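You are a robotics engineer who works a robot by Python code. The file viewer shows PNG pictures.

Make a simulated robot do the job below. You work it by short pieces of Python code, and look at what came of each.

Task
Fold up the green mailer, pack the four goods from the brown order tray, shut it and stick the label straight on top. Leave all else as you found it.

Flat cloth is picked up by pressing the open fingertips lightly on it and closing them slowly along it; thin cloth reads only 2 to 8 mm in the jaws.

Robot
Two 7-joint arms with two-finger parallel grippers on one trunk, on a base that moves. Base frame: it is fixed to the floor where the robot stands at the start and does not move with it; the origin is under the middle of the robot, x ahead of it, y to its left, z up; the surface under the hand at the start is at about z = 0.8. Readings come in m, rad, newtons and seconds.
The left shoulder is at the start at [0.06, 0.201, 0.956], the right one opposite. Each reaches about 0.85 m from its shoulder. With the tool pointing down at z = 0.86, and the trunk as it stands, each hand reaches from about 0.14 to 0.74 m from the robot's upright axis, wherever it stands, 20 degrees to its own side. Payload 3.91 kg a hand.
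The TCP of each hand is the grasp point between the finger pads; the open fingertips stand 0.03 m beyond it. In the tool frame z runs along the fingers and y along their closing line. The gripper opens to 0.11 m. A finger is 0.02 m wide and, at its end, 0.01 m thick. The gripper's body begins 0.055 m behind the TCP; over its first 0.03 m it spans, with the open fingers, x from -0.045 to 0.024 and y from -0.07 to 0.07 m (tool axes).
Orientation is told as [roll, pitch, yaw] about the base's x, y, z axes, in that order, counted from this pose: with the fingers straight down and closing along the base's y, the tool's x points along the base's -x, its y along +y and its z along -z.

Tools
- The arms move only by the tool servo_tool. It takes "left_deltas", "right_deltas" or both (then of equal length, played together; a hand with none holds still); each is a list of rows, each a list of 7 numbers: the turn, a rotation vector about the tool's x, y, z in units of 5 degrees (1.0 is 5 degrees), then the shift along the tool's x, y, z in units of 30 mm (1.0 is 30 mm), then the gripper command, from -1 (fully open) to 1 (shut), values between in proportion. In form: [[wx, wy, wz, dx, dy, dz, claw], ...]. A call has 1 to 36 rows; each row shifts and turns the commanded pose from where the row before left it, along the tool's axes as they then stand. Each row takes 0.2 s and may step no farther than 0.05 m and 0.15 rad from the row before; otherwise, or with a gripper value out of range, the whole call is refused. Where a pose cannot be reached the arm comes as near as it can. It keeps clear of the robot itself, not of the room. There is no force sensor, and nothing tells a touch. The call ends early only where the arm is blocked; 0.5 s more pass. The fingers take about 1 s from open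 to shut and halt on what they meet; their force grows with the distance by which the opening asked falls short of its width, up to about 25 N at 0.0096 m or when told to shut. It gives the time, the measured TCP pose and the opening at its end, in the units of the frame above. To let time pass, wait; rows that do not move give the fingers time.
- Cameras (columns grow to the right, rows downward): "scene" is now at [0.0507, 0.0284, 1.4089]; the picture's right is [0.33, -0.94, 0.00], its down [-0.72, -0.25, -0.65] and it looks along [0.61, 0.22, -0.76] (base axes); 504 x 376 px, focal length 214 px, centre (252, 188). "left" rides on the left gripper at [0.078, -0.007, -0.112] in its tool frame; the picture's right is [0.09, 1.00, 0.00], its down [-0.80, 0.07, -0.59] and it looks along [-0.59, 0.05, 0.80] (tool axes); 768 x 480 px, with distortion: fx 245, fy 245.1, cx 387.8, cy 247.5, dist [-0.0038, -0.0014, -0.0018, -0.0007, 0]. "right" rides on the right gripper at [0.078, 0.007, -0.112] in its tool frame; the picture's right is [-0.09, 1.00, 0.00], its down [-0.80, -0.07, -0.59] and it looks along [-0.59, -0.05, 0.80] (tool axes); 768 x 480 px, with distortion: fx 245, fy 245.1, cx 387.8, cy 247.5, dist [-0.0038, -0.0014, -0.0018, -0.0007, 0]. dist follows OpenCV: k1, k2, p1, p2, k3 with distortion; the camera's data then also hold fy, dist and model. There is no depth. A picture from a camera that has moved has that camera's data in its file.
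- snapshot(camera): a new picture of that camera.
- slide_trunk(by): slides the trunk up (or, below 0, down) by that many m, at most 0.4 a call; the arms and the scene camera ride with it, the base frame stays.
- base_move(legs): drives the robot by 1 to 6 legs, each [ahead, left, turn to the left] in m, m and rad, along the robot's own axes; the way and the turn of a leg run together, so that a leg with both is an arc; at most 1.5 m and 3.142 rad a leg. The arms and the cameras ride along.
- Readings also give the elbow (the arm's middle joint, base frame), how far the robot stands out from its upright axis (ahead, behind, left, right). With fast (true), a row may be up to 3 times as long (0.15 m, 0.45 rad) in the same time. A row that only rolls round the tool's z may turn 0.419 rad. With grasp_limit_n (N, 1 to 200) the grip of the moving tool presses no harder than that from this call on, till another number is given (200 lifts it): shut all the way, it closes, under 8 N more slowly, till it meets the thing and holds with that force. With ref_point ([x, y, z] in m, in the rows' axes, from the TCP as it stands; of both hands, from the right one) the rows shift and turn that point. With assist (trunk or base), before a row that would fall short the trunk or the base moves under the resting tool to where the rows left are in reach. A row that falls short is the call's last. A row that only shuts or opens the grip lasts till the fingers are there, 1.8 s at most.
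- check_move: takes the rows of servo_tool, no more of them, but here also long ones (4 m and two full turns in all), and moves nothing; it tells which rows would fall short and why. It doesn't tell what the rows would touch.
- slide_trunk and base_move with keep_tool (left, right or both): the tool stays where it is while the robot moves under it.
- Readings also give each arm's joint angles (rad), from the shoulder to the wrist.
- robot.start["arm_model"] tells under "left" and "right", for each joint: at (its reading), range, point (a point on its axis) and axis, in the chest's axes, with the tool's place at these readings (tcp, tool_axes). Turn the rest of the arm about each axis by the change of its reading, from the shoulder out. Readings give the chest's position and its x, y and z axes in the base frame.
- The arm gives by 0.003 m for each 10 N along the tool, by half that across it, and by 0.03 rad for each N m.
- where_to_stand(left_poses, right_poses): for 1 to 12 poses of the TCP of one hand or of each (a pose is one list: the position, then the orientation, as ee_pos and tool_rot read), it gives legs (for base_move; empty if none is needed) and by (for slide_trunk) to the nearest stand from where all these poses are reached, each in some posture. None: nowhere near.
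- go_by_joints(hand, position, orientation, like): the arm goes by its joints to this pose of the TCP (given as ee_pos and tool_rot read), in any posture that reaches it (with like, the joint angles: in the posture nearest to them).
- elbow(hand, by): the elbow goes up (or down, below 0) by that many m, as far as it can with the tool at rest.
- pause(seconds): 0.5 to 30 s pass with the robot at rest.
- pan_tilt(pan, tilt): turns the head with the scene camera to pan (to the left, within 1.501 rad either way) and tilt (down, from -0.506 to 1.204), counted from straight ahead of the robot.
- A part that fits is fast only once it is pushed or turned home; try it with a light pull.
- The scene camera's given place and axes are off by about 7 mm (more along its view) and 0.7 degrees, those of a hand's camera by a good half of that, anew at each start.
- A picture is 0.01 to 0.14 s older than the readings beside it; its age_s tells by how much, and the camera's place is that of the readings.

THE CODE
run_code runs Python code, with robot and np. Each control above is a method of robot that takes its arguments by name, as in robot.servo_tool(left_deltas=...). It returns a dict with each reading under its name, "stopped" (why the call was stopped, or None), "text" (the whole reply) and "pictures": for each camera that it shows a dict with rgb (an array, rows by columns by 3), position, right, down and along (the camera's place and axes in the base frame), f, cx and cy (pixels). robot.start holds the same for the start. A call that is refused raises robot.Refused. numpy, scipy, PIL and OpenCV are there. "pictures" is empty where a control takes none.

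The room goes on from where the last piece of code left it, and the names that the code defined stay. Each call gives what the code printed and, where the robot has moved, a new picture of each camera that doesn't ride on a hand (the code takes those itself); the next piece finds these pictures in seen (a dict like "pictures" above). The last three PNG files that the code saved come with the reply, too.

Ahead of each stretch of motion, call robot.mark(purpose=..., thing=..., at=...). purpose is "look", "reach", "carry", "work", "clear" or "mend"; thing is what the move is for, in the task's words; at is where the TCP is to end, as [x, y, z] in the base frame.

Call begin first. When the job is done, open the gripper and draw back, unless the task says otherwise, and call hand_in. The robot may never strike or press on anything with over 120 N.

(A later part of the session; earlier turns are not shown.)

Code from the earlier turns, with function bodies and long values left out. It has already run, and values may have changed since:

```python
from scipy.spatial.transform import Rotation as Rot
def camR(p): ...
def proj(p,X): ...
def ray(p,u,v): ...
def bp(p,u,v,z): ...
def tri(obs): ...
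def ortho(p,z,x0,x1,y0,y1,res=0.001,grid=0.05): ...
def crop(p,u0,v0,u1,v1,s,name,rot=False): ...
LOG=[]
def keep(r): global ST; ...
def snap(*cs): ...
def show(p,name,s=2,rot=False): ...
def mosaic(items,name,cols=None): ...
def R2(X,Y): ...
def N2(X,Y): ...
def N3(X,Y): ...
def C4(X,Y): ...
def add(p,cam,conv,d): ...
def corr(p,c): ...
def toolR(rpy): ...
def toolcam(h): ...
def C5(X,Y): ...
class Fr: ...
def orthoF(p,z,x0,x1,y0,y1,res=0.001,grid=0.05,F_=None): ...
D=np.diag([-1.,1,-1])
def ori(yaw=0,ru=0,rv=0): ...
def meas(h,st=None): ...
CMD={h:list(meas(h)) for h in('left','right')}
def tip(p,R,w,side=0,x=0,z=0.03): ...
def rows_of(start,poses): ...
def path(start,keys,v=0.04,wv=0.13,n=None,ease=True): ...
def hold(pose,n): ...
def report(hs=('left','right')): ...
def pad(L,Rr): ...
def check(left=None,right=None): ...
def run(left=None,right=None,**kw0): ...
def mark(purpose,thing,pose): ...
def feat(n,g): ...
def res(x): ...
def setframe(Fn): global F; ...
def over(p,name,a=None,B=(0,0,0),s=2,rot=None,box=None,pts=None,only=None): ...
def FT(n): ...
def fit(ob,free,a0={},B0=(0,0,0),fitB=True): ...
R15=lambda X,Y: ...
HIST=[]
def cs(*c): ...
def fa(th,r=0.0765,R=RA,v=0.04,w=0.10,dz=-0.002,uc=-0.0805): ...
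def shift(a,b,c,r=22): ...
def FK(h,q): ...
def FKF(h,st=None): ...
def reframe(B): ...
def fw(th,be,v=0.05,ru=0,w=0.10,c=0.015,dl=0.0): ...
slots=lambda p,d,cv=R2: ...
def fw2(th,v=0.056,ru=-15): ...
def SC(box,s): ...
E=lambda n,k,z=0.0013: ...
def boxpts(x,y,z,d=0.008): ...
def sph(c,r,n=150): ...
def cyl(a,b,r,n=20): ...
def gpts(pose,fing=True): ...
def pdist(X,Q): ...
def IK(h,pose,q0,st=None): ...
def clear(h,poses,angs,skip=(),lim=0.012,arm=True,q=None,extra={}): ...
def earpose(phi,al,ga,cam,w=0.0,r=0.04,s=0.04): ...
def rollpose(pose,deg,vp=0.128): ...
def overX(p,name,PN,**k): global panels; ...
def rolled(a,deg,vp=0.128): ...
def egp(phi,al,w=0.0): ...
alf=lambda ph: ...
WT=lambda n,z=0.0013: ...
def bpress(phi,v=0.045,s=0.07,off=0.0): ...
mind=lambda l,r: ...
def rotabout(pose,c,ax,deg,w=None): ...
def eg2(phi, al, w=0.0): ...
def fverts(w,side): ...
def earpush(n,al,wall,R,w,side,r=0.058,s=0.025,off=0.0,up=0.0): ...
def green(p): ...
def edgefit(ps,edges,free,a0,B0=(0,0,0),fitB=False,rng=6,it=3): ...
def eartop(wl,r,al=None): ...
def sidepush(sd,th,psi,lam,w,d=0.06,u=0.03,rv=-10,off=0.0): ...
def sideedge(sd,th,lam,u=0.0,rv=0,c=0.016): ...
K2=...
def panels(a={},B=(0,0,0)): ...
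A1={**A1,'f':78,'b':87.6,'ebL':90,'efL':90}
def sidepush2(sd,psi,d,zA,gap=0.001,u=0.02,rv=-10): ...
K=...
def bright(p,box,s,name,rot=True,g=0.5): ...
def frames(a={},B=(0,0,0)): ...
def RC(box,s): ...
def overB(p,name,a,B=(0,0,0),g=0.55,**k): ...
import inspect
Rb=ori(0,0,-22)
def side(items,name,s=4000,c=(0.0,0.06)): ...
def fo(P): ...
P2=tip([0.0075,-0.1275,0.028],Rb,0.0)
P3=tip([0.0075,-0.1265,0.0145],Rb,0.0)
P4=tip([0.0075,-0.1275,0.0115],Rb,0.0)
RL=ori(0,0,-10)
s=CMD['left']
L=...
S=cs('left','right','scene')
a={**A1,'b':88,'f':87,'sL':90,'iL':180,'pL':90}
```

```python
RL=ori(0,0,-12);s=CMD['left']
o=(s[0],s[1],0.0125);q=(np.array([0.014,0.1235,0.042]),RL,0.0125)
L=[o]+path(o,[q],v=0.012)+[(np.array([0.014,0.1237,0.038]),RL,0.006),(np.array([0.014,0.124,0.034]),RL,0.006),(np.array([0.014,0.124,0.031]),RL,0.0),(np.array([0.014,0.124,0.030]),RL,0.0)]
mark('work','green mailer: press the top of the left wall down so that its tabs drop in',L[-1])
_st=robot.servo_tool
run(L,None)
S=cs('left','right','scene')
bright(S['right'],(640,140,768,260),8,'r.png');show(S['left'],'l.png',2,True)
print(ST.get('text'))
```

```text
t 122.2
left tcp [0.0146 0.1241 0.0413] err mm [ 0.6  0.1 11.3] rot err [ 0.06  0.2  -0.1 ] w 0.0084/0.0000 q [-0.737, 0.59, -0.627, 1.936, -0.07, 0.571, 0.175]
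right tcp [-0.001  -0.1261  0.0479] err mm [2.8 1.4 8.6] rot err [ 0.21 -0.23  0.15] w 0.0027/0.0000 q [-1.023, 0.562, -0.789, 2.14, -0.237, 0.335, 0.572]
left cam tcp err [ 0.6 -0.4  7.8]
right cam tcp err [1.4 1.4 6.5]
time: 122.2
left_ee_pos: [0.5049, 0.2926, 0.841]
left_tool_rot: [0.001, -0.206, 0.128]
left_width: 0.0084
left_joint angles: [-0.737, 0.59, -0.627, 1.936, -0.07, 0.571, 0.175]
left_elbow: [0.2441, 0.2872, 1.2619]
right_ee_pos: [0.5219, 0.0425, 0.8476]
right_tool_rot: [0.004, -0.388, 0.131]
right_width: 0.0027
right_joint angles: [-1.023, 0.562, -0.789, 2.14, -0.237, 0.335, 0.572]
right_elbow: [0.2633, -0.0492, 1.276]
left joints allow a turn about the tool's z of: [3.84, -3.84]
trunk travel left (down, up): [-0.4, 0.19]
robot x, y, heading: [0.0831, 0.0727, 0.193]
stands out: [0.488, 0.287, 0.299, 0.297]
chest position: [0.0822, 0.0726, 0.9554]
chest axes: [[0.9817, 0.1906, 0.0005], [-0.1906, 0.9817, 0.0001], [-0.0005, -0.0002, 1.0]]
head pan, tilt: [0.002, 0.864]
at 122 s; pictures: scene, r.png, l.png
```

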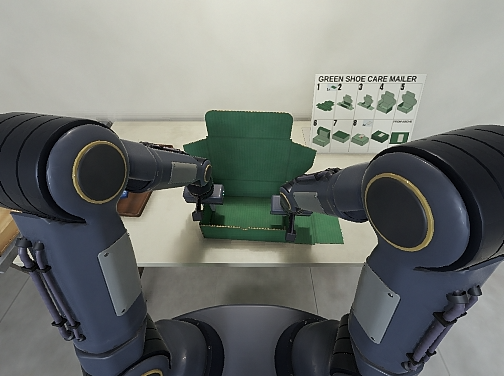

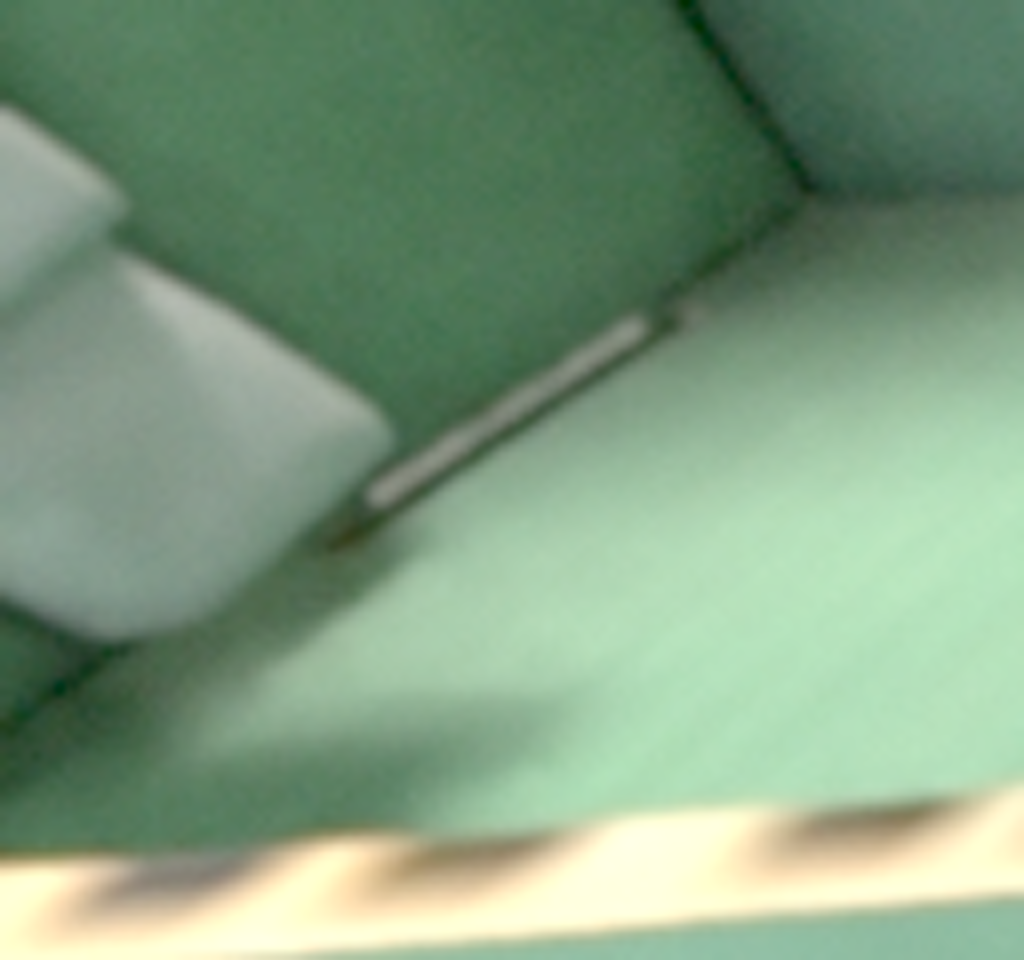

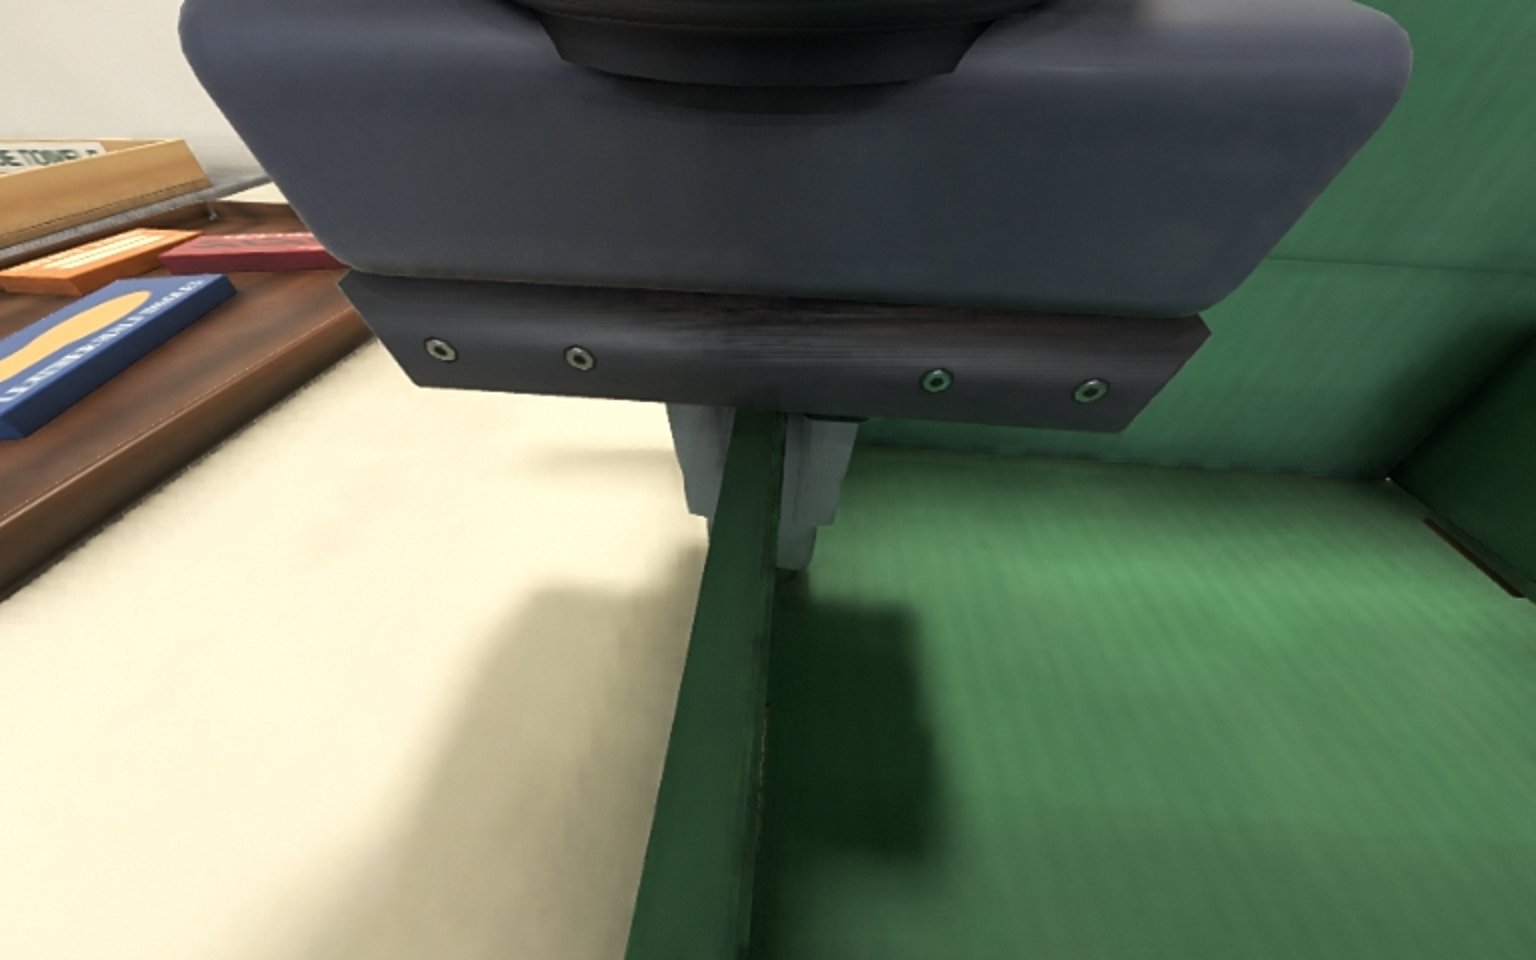

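```python
p=HIST[-7][1]['right'] if 'right' in HIST[-7][1] else S['right']
print([round(h[0],1) for h in HIST[-8:]])
p=[o for t,o in HIST if abs(t-113.5)<.2][-1]['right']
crop(p,0,20,100,120,9,'r.png',True)
mosaic([(o['right'],(640,170,720,230),5,True) for t,o in HIST[-4:]],'b.png')
mosaic([(o['left'],(0,140,120,220),4,True) for t,o in HIST[-4:-1]],'l.png')
```

```text
[109.6, 112.1, 113.5, 113.5, 115.6, 117.7, 119.4, 122.2]
at 122 s; pictures: r.png, b.png, l.png
```

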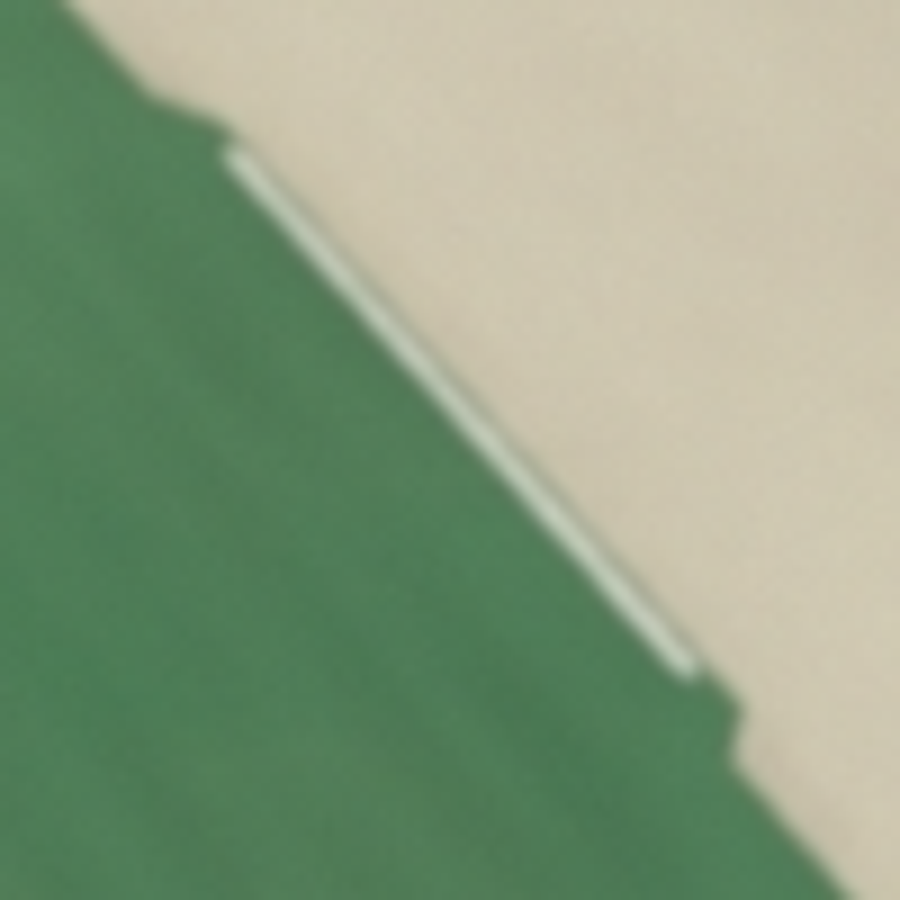

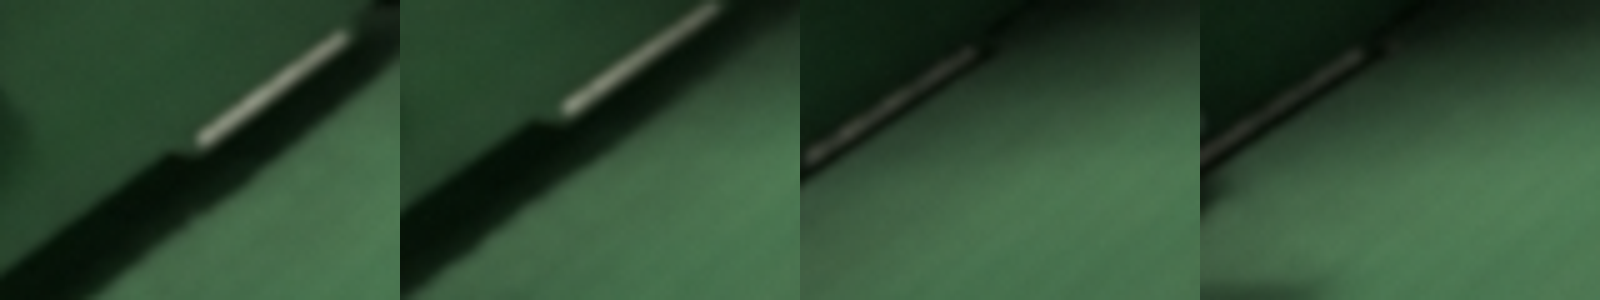

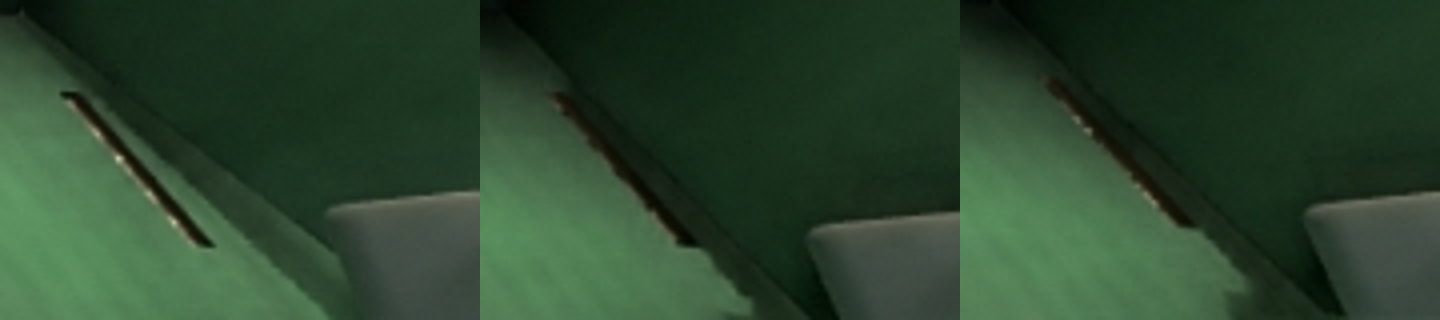

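```python
L=[(np.array([0.014,0.1245,z]),RL,0.0062) for z in(0.030,0.029,0.027,0.025,0.024)]
mark('work','green mailer: press the top of the left wall down so that its tabs drop in',L[-1])
run(L,None)
S=cs('left','right','scene')
bright(S['right'],(640,140,768,260),8,'r.png');show(S['left'],'l.png',2,True)
mosaic([(o['right'],(650,170,730,340),5,True) for t,o in HIST[-3:]],'b.png')
```

```text
t 123.5
left tcp [0.0147 0.1244 0.0367] err mm [ 0.7 -0.1 12.7] rot err [-0.    0.2   0.24] w 0.0094/0.0062 q [-0.726, 0.597, -0.621, 1.936, -0.065, 0.564, 0.173]
right tcp [-0.0021 -0.1277  0.0488] err mm [ 1.7 -0.2  9.5] rot err [ 0.21 -0.23  0.15] w 0.0027/0.0000 q [-1.023, 0.564, -0.789, 2.14, -0.237, 0.335, 0.572]
left cam tcp err [ 0.2  0.3 10.5]
right cam tcp err [2.3 1.7 6.3]
at 124 s; pictures: scene, r.png, l.png, b.png
```

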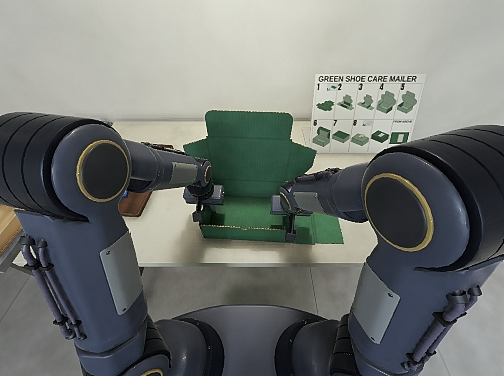

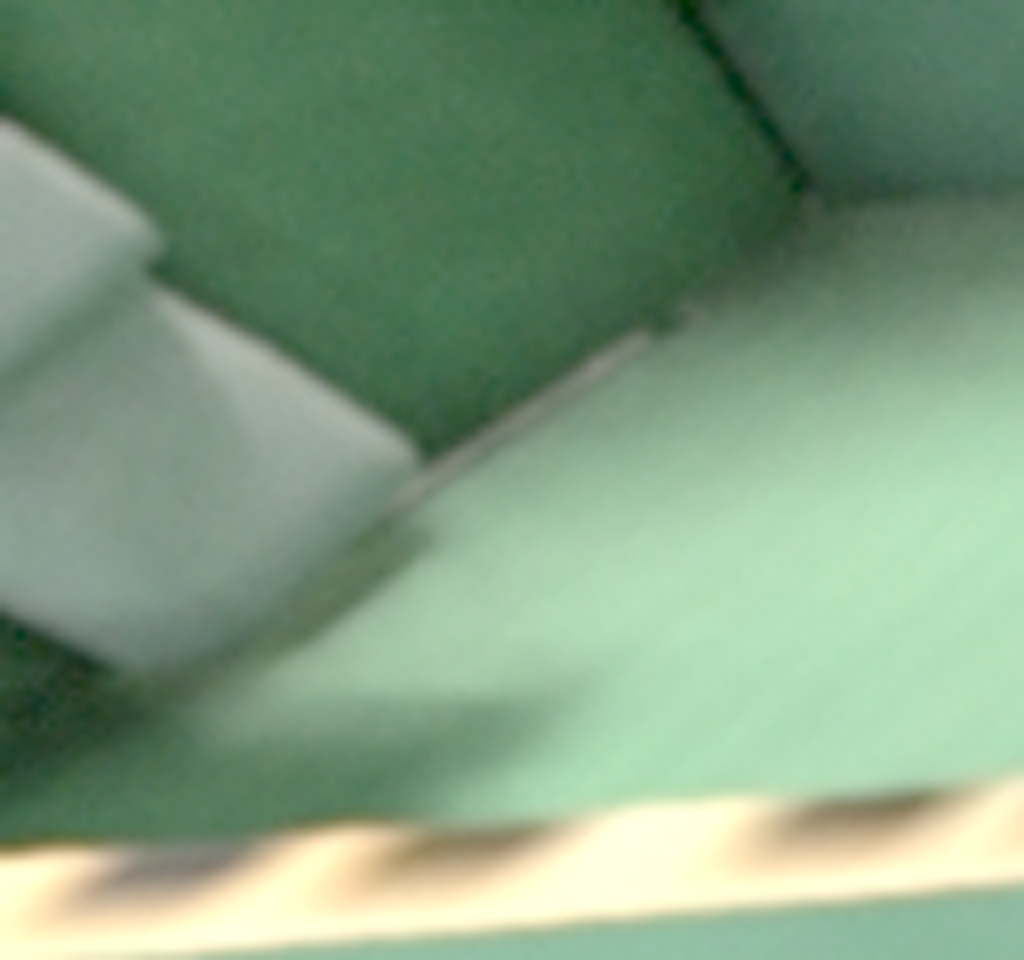

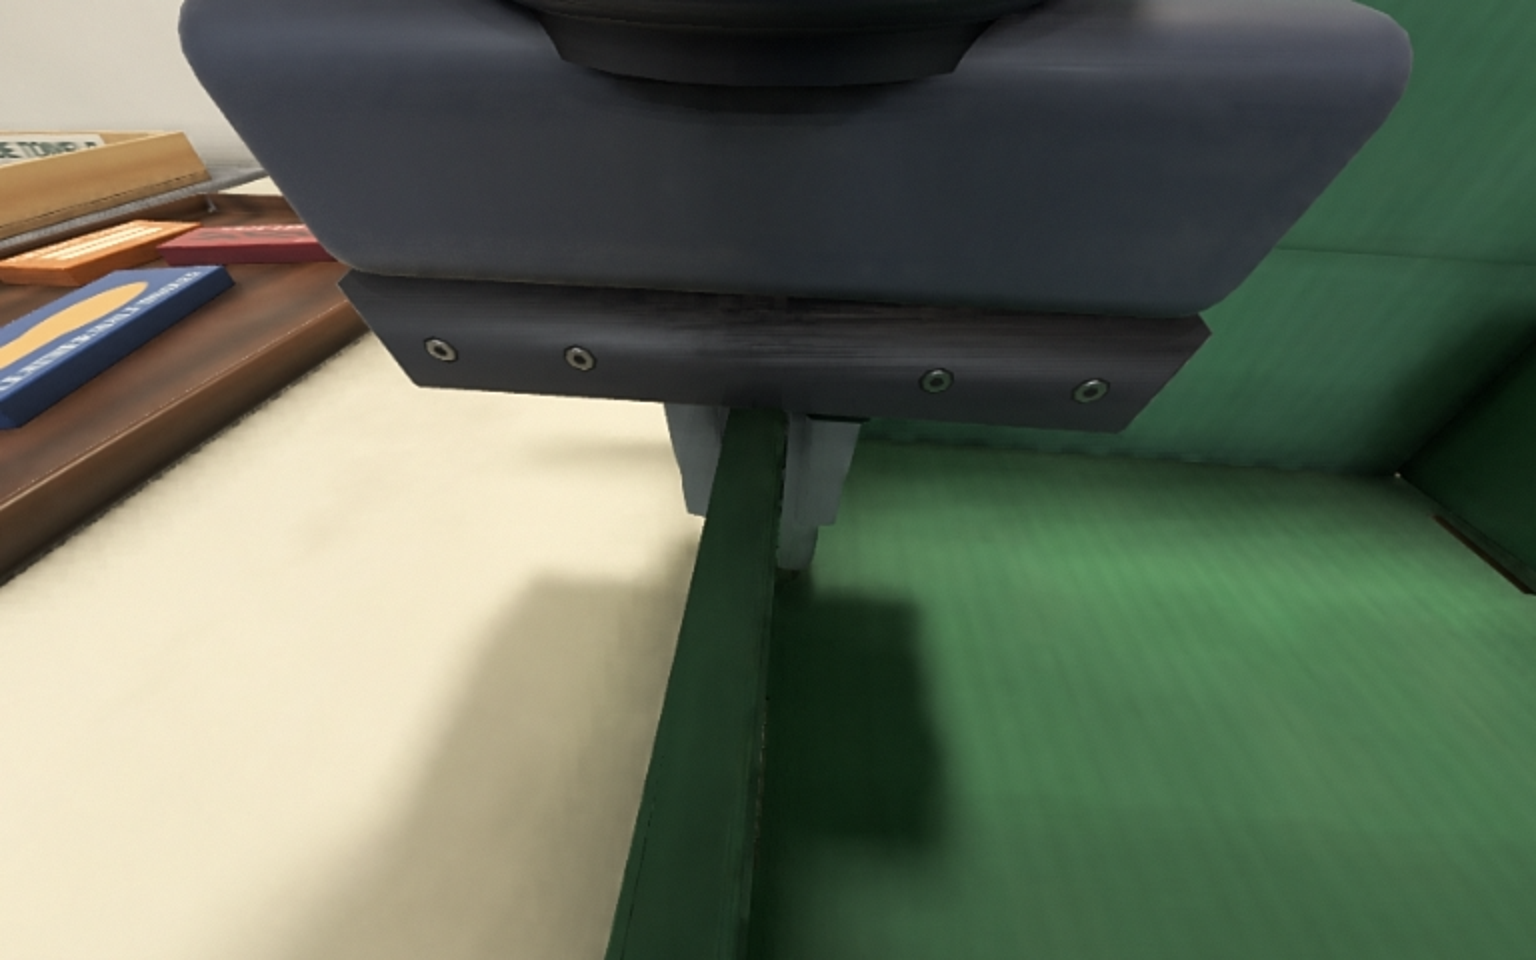

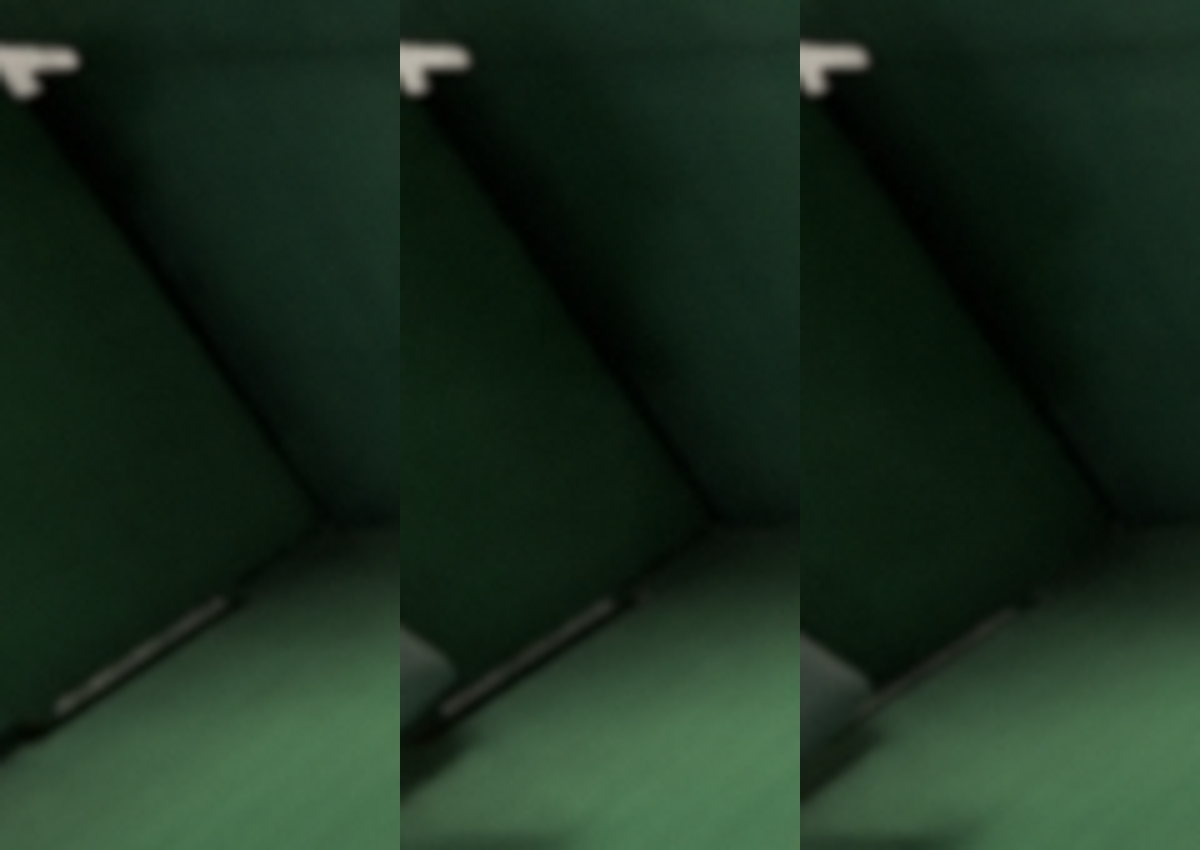

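```python
def eul(R):
    return Rot.from_matrix(R@D.T).as_euler('XYZ',degrees=True).round(1)
for l in LOG:
    if 102<l['time']<113 and 'cmd' in l: c=l['cmd']['left'];print(l['time'],c[0].round(4),eul(c[1]),round(c[2],4))
A1.update({'f':84,'b':84,'sL':90,'iL':180,'pL':90,'efR':84,'ebR':84,'efL':90,'ebL':90})
for lam,d in((30,.06),(35,.06),(38,.06),(38,.065),(42,.06)):
    print(lam,d,sidepush(1,90,0,lam,0.085,d,0.03)[0].round(4))
for psi in(110,125,140,155,165):
    q=sidepush2(1,psi,0.045,0.04);print(q[0].round(4),eul(q[1]),round(q[2],4))
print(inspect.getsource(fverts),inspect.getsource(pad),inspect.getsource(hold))
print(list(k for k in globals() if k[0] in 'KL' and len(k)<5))
```

```text
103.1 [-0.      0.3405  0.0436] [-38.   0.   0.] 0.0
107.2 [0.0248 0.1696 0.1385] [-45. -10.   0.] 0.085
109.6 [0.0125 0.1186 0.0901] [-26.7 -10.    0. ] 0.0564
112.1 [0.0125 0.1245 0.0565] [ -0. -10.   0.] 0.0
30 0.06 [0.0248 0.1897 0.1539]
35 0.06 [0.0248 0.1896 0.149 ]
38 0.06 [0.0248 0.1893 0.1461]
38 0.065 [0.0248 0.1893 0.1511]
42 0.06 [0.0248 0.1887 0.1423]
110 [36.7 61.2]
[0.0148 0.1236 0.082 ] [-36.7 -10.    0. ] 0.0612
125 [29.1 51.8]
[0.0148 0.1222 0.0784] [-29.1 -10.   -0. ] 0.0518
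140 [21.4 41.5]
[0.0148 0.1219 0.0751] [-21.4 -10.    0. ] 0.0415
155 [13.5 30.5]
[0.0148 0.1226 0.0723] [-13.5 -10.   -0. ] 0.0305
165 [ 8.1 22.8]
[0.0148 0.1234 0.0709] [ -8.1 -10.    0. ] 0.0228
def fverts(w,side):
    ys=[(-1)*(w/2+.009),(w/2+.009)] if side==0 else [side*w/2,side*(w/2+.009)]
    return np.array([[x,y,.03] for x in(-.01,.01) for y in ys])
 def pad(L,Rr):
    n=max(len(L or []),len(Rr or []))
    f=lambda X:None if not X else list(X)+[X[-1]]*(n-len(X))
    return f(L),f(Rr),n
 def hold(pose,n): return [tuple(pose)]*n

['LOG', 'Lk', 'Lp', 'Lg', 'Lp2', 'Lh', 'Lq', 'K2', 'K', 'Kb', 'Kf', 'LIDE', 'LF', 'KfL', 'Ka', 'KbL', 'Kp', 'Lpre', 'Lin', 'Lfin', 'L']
at 124 s; pictures: none, as the robot has not moved
```

```python
for q in K: print(q[0].round(4),eul(q[1]),round(q[2],4))
print()
for q in K2: print(q[0].round(4),eul(q[1]),round(q[2],4))
Lhold=(np.array([0.014,0.1245,0.0385]),RL,0.0)
Ltip=rollpose(Lhold,-5.5,0.1295)
s=CMD['right']
Ro=(s[0]+[0,-0.003,0.009],s[1],0.022)
Rk=[(np.array([-0.012,-0.132,0.125]),ori(0,3,-18),0.022),(np.array([-0.008,-0.22,0.135]),ori(0,18,-10),0.0),(np.array([0,-0.325,0.085]),ori(0,34,-2),0.0),(np.array([0,-0.335,0.0445]),ori(0,38,0),0.0)]
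Rp=[Ro]+path(Ro,Rk,v=0.036)
print(len(Rp))
n0=6
Lp_=[(np.array([0.014,0.1245,0.031]),RL,0.0062),(np.array([0.014,0.1245,0.037]),RL,0.0062)]+hold(Lhold,n0-2)+[rollpose(Lhold,-5.5*x,0.1295) for x in(.1,.3,.55,.8,.95,1)]
rolls=[0]*n0+[5.5*x for x in(.1,.3,.55,.8,.95,1)];rolls+=[5.5]*(len(Rp)-len(rolls))
print(panels({**A1,'roll':-5.5,'rs':-1})['iR'].round(4))
clear('right',Rp,[{**A1,'roll':-r,'rs':-1} for r in rolls],lim=0.012)
print(check(Lp_,Rp))
```

```text
[0.0125 0.1558 0.1309] [-45. -10.   0.] 0.087
[0.0125 0.1428 0.1188] [-45. -10.   0.] 0.087
[0.0125 0.1323 0.1071] [-47.2 -10.    0. ] 0.0791
[0.0125 0.1259 0.1014] [-41.6 -10.    0. ] 0.0701
[0.0125 0.1217 0.096 ] [-34.7 -10.   -0. ] 0.0622
[0.0125 0.1186 0.0901] [-26.7 -10.    0. ] 0.0564

[0.0158 0.2314 0.1509] [-38.  -8.  -0.] 0.0
[0.0228 0.2106 0.1558] [-40. -10.  -0.] 0.02
[0.0248 0.1942 0.1514] [-43. -10.  -0.] 0.05
[0.0248 0.1811 0.1432] [-45. -10.   0.] 0.075
[0.0248 0.1696 0.1385] [-45. -10.   0.] 0.085
13
[[-0.0805 -0.2168  0.0345]
 [-0.0776 -0.2967  0.0422]
 [ 0.0776 -0.2967  0.0422]
 [ 0.0805 -0.2168  0.0345]]
0 [-0.004 -0.13   0.048] q [-1.    0.55 -0.77  2.14 -0.28  0.35  0.61] | rail/efR 6, f+/efR 10, f+/ebR 11, f-/efR 7, f-/ebR 7
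1 [-0.007 -0.131  0.075] q [-1.    0.45 -0.74  2.11 -0.34  0.47  0.64] | f+/efR 11, f+/ebR 12, f-/efR 7, f-/ebR 7
2 [-0.01  -0.131  0.103] q [-0.98  0.35 -0.67  2.07 -0.38  0.6   0.66] | f-/efR 7, f-/ebR 8
3 [-0.012 -0.132  0.122] q [-0.92  0.29 -0.59  2.04 -0.39  0.7   0.66] | 
4 [-0.012 -0.142  0.129] q [-0.8   0.24 -0.51  2.02 -0.31  0.73  0.55] | 
5 [-0.01  -0.177  0.133] q [-0.61  0.17 -0.46  2.   -0.16  0.78  0.3 ] | 
6 [-0.008 -0.216  0.135] q [-0.41  0.14 -0.44  1.96  0.01  0.86  0.03] | 
7 [-0.006 -0.249  0.131] q [-0.23  0.16 -0.42  1.91  0.14  0.94 -0.19] | 
8 [-0.003 -0.283  0.119] q [-0.05  0.21 -0.39  1.85  0.25  1.02 -0.39] | 
9 [-0.001 -0.309  0.102] q [ 0.11  0.28 -0.35  1.79  0.33  1.1  -0.54] | 
10 [-0.    -0.325  0.086] q [ 0.23  0.35 -0.31  1.74  0.38  1.16 -0.63] | 
11 [ 0.    -0.332  0.066] q [ 0.31  0.41 -0.27  1.72  0.4   1.17 -0.69] | f+/iR 9
12 [ 0.    -0.335  0.044] q [ 0.38  0.47 -0.23  1.7   0.42  1.17 -0.74] | 
13 rows every row is in reach
None
at 124 s; pictures: scene
```

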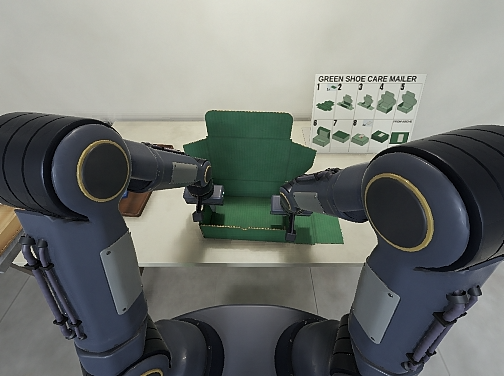

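```python
Rk[2]=(np.array([0,-0.33,0.087]),ori(0,34,-2),0.0);Rk[3]=(np.array([0,-0.339,0.0445]),ori(0,38,0),0.0)
Rp=[Ro,Ro]+path(Ro,Rk,v=0.034)
n0=7
Lp_=[(np.array([0.014,0.1245,0.031]),RL,0.0062),(np.array([0.014,0.1245,0.037]),RL,0.0062),(np.array([0.014,0.1245,0.0385]),RL,0.0062)]+hold(Lhold,n0-3)+[rollpose(Lhold,-5.5*x,0.1295) for x in(.1,.3,.55,.8,.95,1)]
mark('reach','green mailer: the edge of the right side flap',Rp[-1])
run(Lp_,Rp)
S=cs('left','right','scene')
a={**A1,'roll':-5.5,'rs':-1}
over(S['right'],'r.png',a,(0,0,0),2); over(S['scene'],'s.png',a,(0,0,0),5,box=(170,90,400,270))
```

```text
t 128.1
left tcp [0.014  0.1288 0.0393] err mm [-0.   0.6  0.5] rot err [ 0.35 -0.14  0.  ] w 0.0089/0.0000 q [-0.621, 0.538, -0.548, 1.948, -0.005, 0.553, 0.077]
right tcp [ 0.0001 -0.3394  0.0443] err mm [ 0.1 -0.4 -0.2] rot err [ 0.04 -0.23 -0.22] w 0.0000/0.0000 q [0.028, 0.546, -0.738, 1.709, 0.651, 1.279, -0.942]
left cam tcp err [ 1.3 -0.3 -0.2]
right cam tcp err [-0.2  0.6 -1.8]
at 128 s; pictures: scene, r.png, s.png
```

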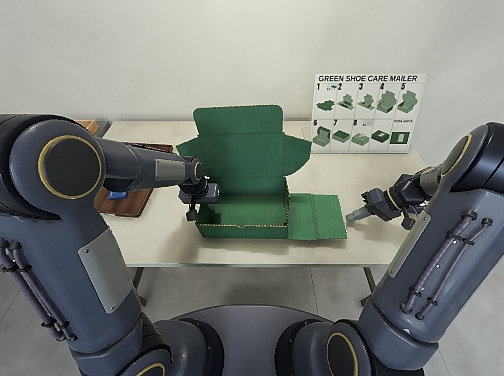

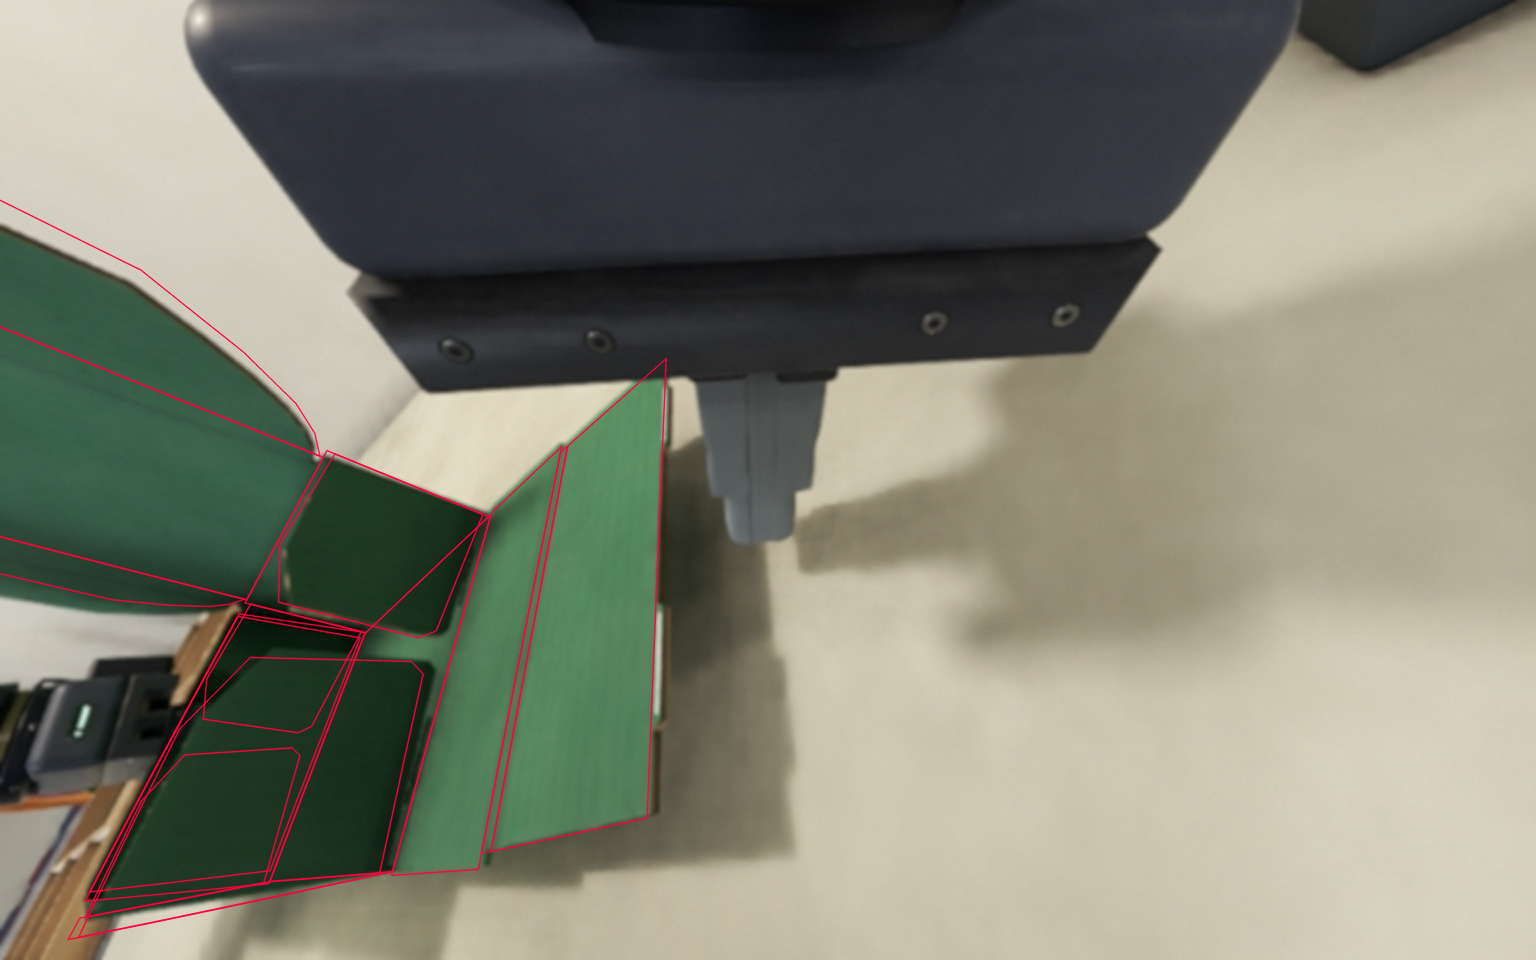

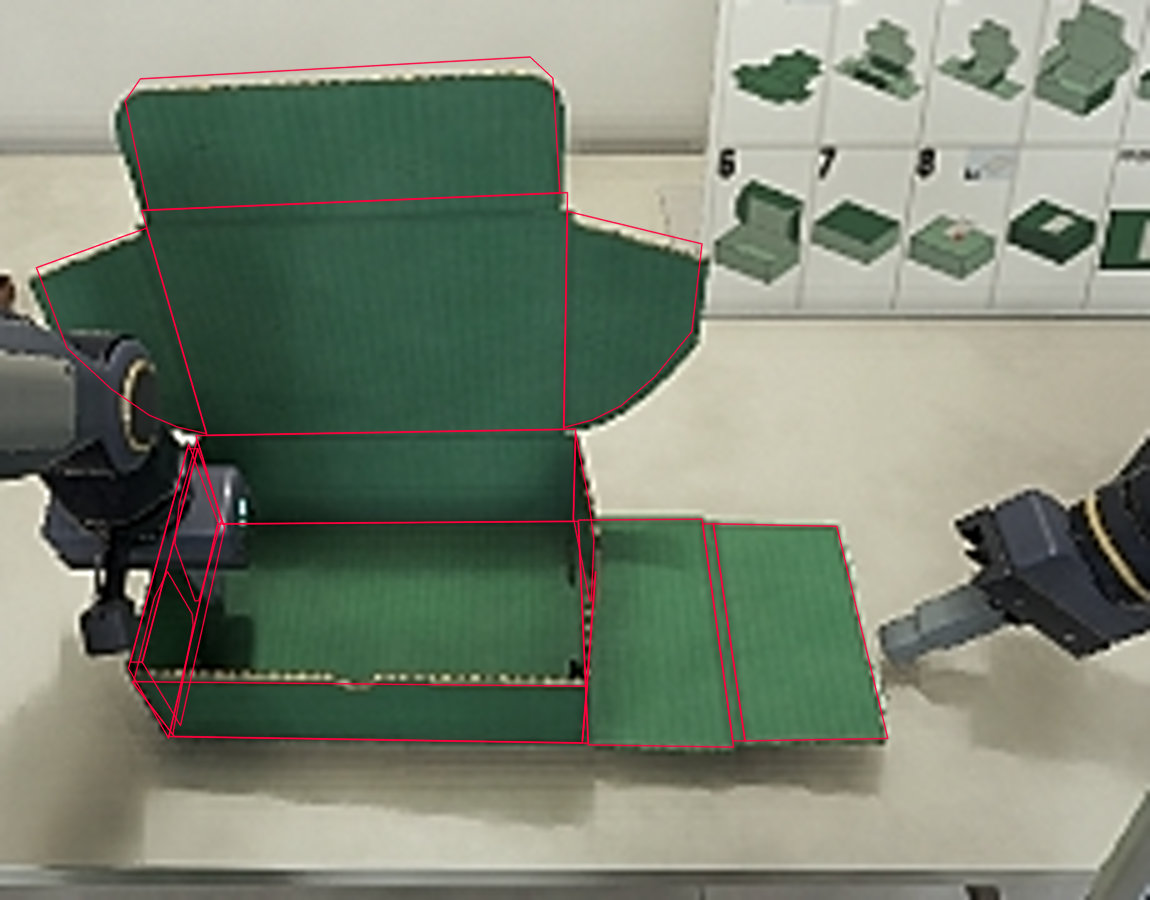

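```python
def mir(q,u=None):
    M=np.diag([1,-1,1.]);p=M@q[0]
    if u is not None:p[0]=u
    return (p,M@q[1]@M,q[2])
K2r=[mir(q,u) for q,u in zip(K2,(0.002,0.005,0.007,0.008,0.009))]
Kr=[mir(q,0.009) for q in K]
e14=sideedge(-1,14.5,38)
print(e14[0],[sideedge(-1,t,38)[0].round(3) for t in(25,38,50)])
Rp=path(CMD['right'],[e14],v=0.014)
n1=len(Rp)
Rq=path(e14,[sideedge(-1,t,38,rv=r) for t,r in((25,-1),(38,-3),(50,-6))]+K2r,v=0.022,wv=0.08)
Lp_=hold(CMD['left'],n1)+[rollpose(Lhold,-5.5*x,0.1295) for x in(.8,.5,.2,0)]+[(Lhold[0]-[0,0,0.0025],RL,0.0)]
print(n1,len(Rq))
A1.update({'f':87,'b':88})
th=[14.5,25,38,50,60,68,76,84,90]
clear('right',[e14]+[sideedge(-1,t,38,rv=r) for t,r in((25,-1),(38,-3),(50,-6))]+K2r,[{**A1,'sR':t} for t in th],lim=0.012)
check(Lp_,Rp+Rq)
mark('work','green mailer: raise the right side wall',Rq[-1])
run(Lp_,Rp+Rq)
S=cs('left','right','scene')
a={**A1,'sR':90,'efR':89,'ebR':89}
over(S['right'],'r.png',a,(0,0,0),2); over(S['scene'],'s.png',a,(0,0,0),5,box=(170,90,400,270))
```

```text
[ 0.         -0.30984055  0.04779605] [array([ 0.   , -0.3  ,  0.077]), array([ 0.  , -0.28,  0.11]), array([ 0.   , -0.255,  0.136])]
4 12
0 [ 0.    -0.31   0.048] q [ 0.01  0.51 -0.64  1.76  0.62  1.21 -0.86] | f+/iR -0, f-/iR 9
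1 [-0.    -0.3    0.077] q [ 0.    0.41 -0.58  1.77  0.56  1.2  -0.75] | f+/iR -0, f-/iR 9
2 [-0.001 -0.28   0.11 ] q [-0.02  0.31 -0.5   1.8   0.5   1.18 -0.62] | f+/iR -0, f-/iR 9
3 [-0.001 -0.255  0.136] q [-0.05  0.22 -0.42  1.84  0.48  1.11 -0.5 ] | f+/iR -0, f-/iR 10
4 [ 0.002 -0.231  0.151] q [-0.07  0.18 -0.34  1.87  0.46  1.05 -0.41] | f+/iR -1, f-/iR 9
5 [ 0.005 -0.211  0.156] q [-0.06  0.17 -0.28  1.9   0.5   0.99 -0.39] | f+/iR -1
6 [ 0.007 -0.194  0.151] q [-0.03  0.19 -0.23  1.92  0.57  0.97 -0.42] | f+/iR -1
7 [ 0.008 -0.181  0.143] q [ 0.    0.22 -0.19  1.94  0.63  0.93 -0.46] | f+/iR -1
8 [ 0.009 -0.17   0.138] q [ 0.    0.23 -0.16  1.95  0.64  0.9  -0.45] | f+/iR -1
16 rows every row is in reach
t 131.8
left tcp [0.0159 0.1245 0.0378] err mm [1.9 0.  1.8] rot err [-0.11  0.2   0.33] w 0.0089/0.0000 q [-0.726, 0.588, -0.621, 1.937, -0.07, 0.565, 0.178]
right tcp [ 0.0077 -0.1689  0.1376] err mm [-1.3  0.7 -0.9] rot err [ 0.04 -0.11 -0.1 ] w 0.0843/0.0850 q [-0.412, 0.264, -0.646, 1.963, 0.771, 0.97, -0.567]
left cam tcp err [1.9 0.3 0.4]
right cam tcp err [-3.   0.2 -1.4]
at 132 s; pictures: scene, r.png, s.png
```

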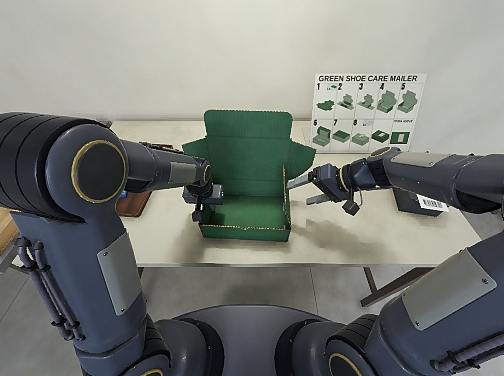

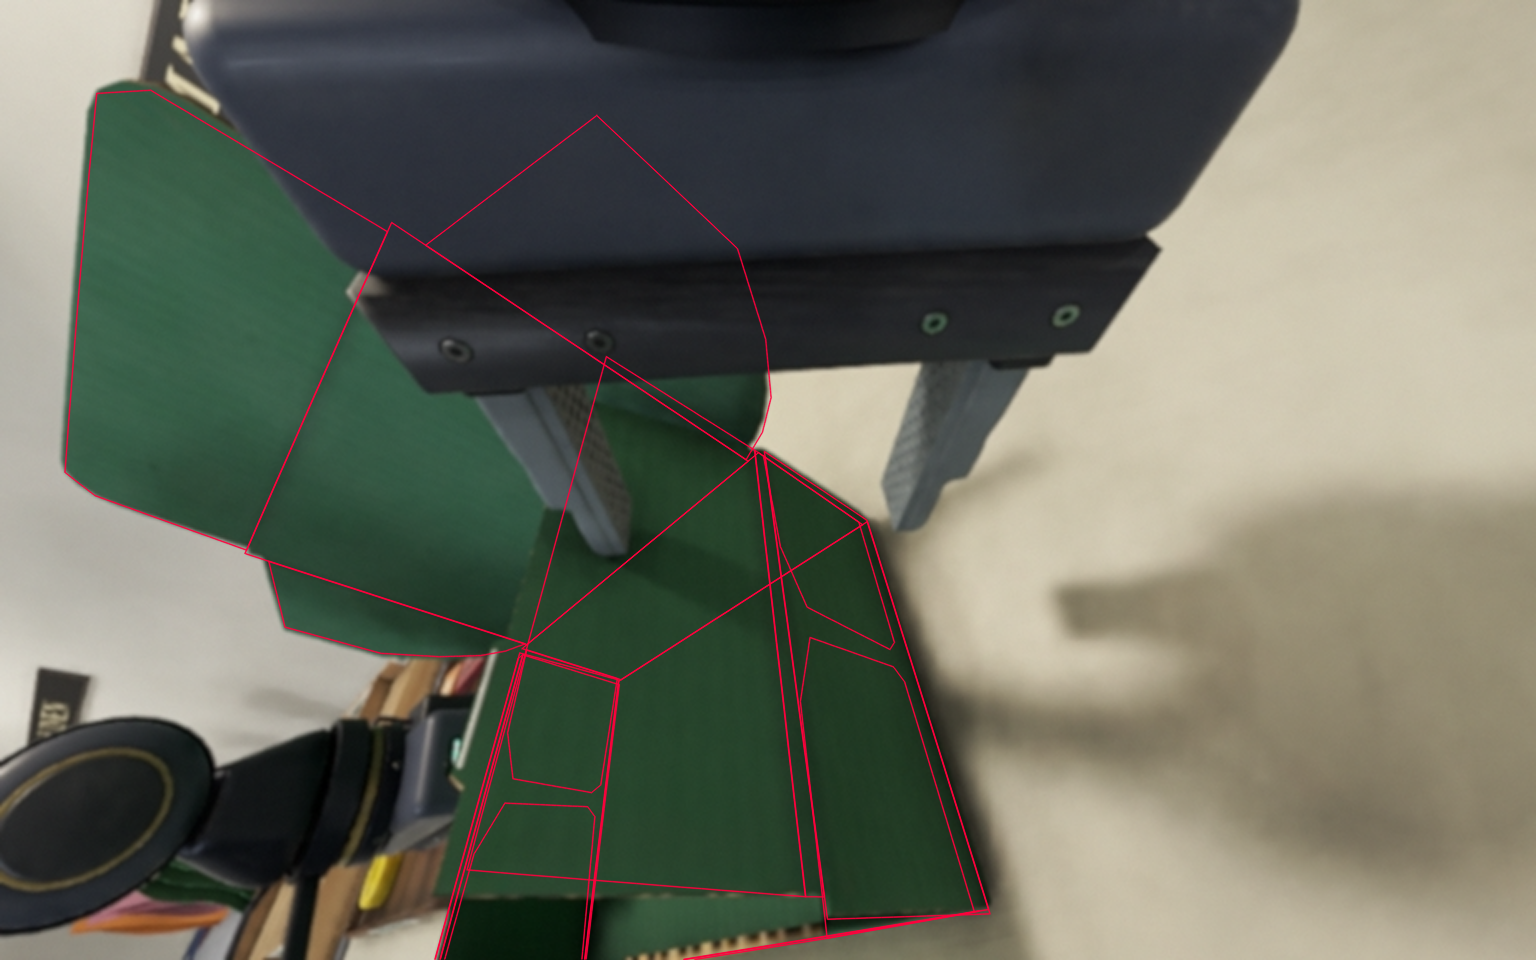

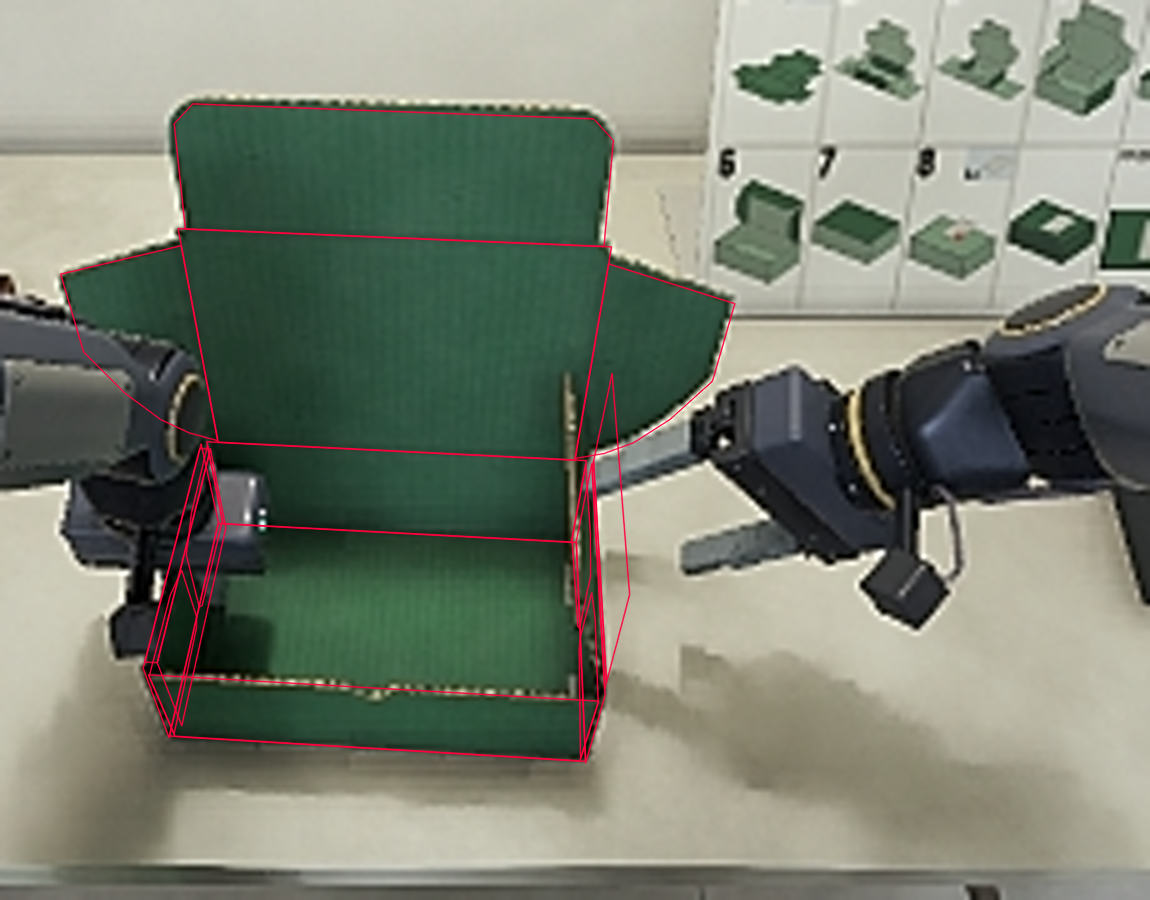

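```python
K3=[sidepush2(-1,psi,0.045,zA,u=0.0142) for psi,zA in((125,.048),(140,.046),(155,.044),(167,.043))]
for q in Kr[-1:]+K3: print(q[0].round(4),eul(q[1]),round(q[2],4))
fin=(np.array([0.009,-0.124,0.0725]),ori(0,0,-10),0.005)
Rq=path(CMD['right'],Kr+K3,v=0.011,wv=0.09)
Rq+=[((K3[-1][0]+fin[0])/2,ori(0,3.5,-10),0.013),fin,fin]
print(len(Rq),[round(q[2],4) for q in Rq])
check(None,Rq)
mark('work','green mailer: roll the right inner wall down against the ears',fin)
run(None,Rq)
S=cs('left','right','scene')
show(S['right'],'r.png',2,True);show(S['left'],'l.png',2,True)
```

```text
125 [21.5 48.3]
140 [14.1 39.7]
155 [ 7.  29.8]
167 [ 0.3 21.2]
[ 0.009  -0.1186  0.0901] [ 26.7 -10.    0. ] 0.0564
[ 0.009  -0.1188  0.0843] [ 21.5 -10.    0. ] 0.0483
[ 0.009  -0.1185  0.0795] [ 14.1 -10.    0. ] 0.0397
[ 0.009  -0.1193  0.0751] [  7. -10.   0.] 0.0298
[ 0.009  -0.1201  0.0726] [  0.3 -10.    0. ] 0.0212
20 [0.0861, 0.0869, 0.087, 0.087, 0.0856, 0.0795, 0.0716, 0.0653, 0.0608, 0.0576, 0.051, 0.0448, 0.0398, 0.0343, 0.0292, 0.0248, 0.0212, 0.013, 0.005, 0.005]
20 rows every row is in reach
t 136.3
left tcp [0.0142 0.1244 0.0372] err mm [ 0.2 -0.1  1.2] rot err [-0.23  0.83  0.3 ] w 0.0089/0.0000 q [-0.724, 0.595, -0.62, 1.932, -0.068, 0.578, 0.176]
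right tcp [ 0.0103 -0.1212  0.0762] err mm [1.3 2.8 3.7] rot err [ 1.3  -0.2   0.12] w 0.0190/0.0050 q [-1.096, 0.654, -0.99, 1.927, 0.25, 0.728, 0.096]
left cam tcp err [2.2 0.6 1.2]
right cam tcp err [-0.1  0.8  1.8]
at 136 s; pictures: scene, r.png, l.png
```

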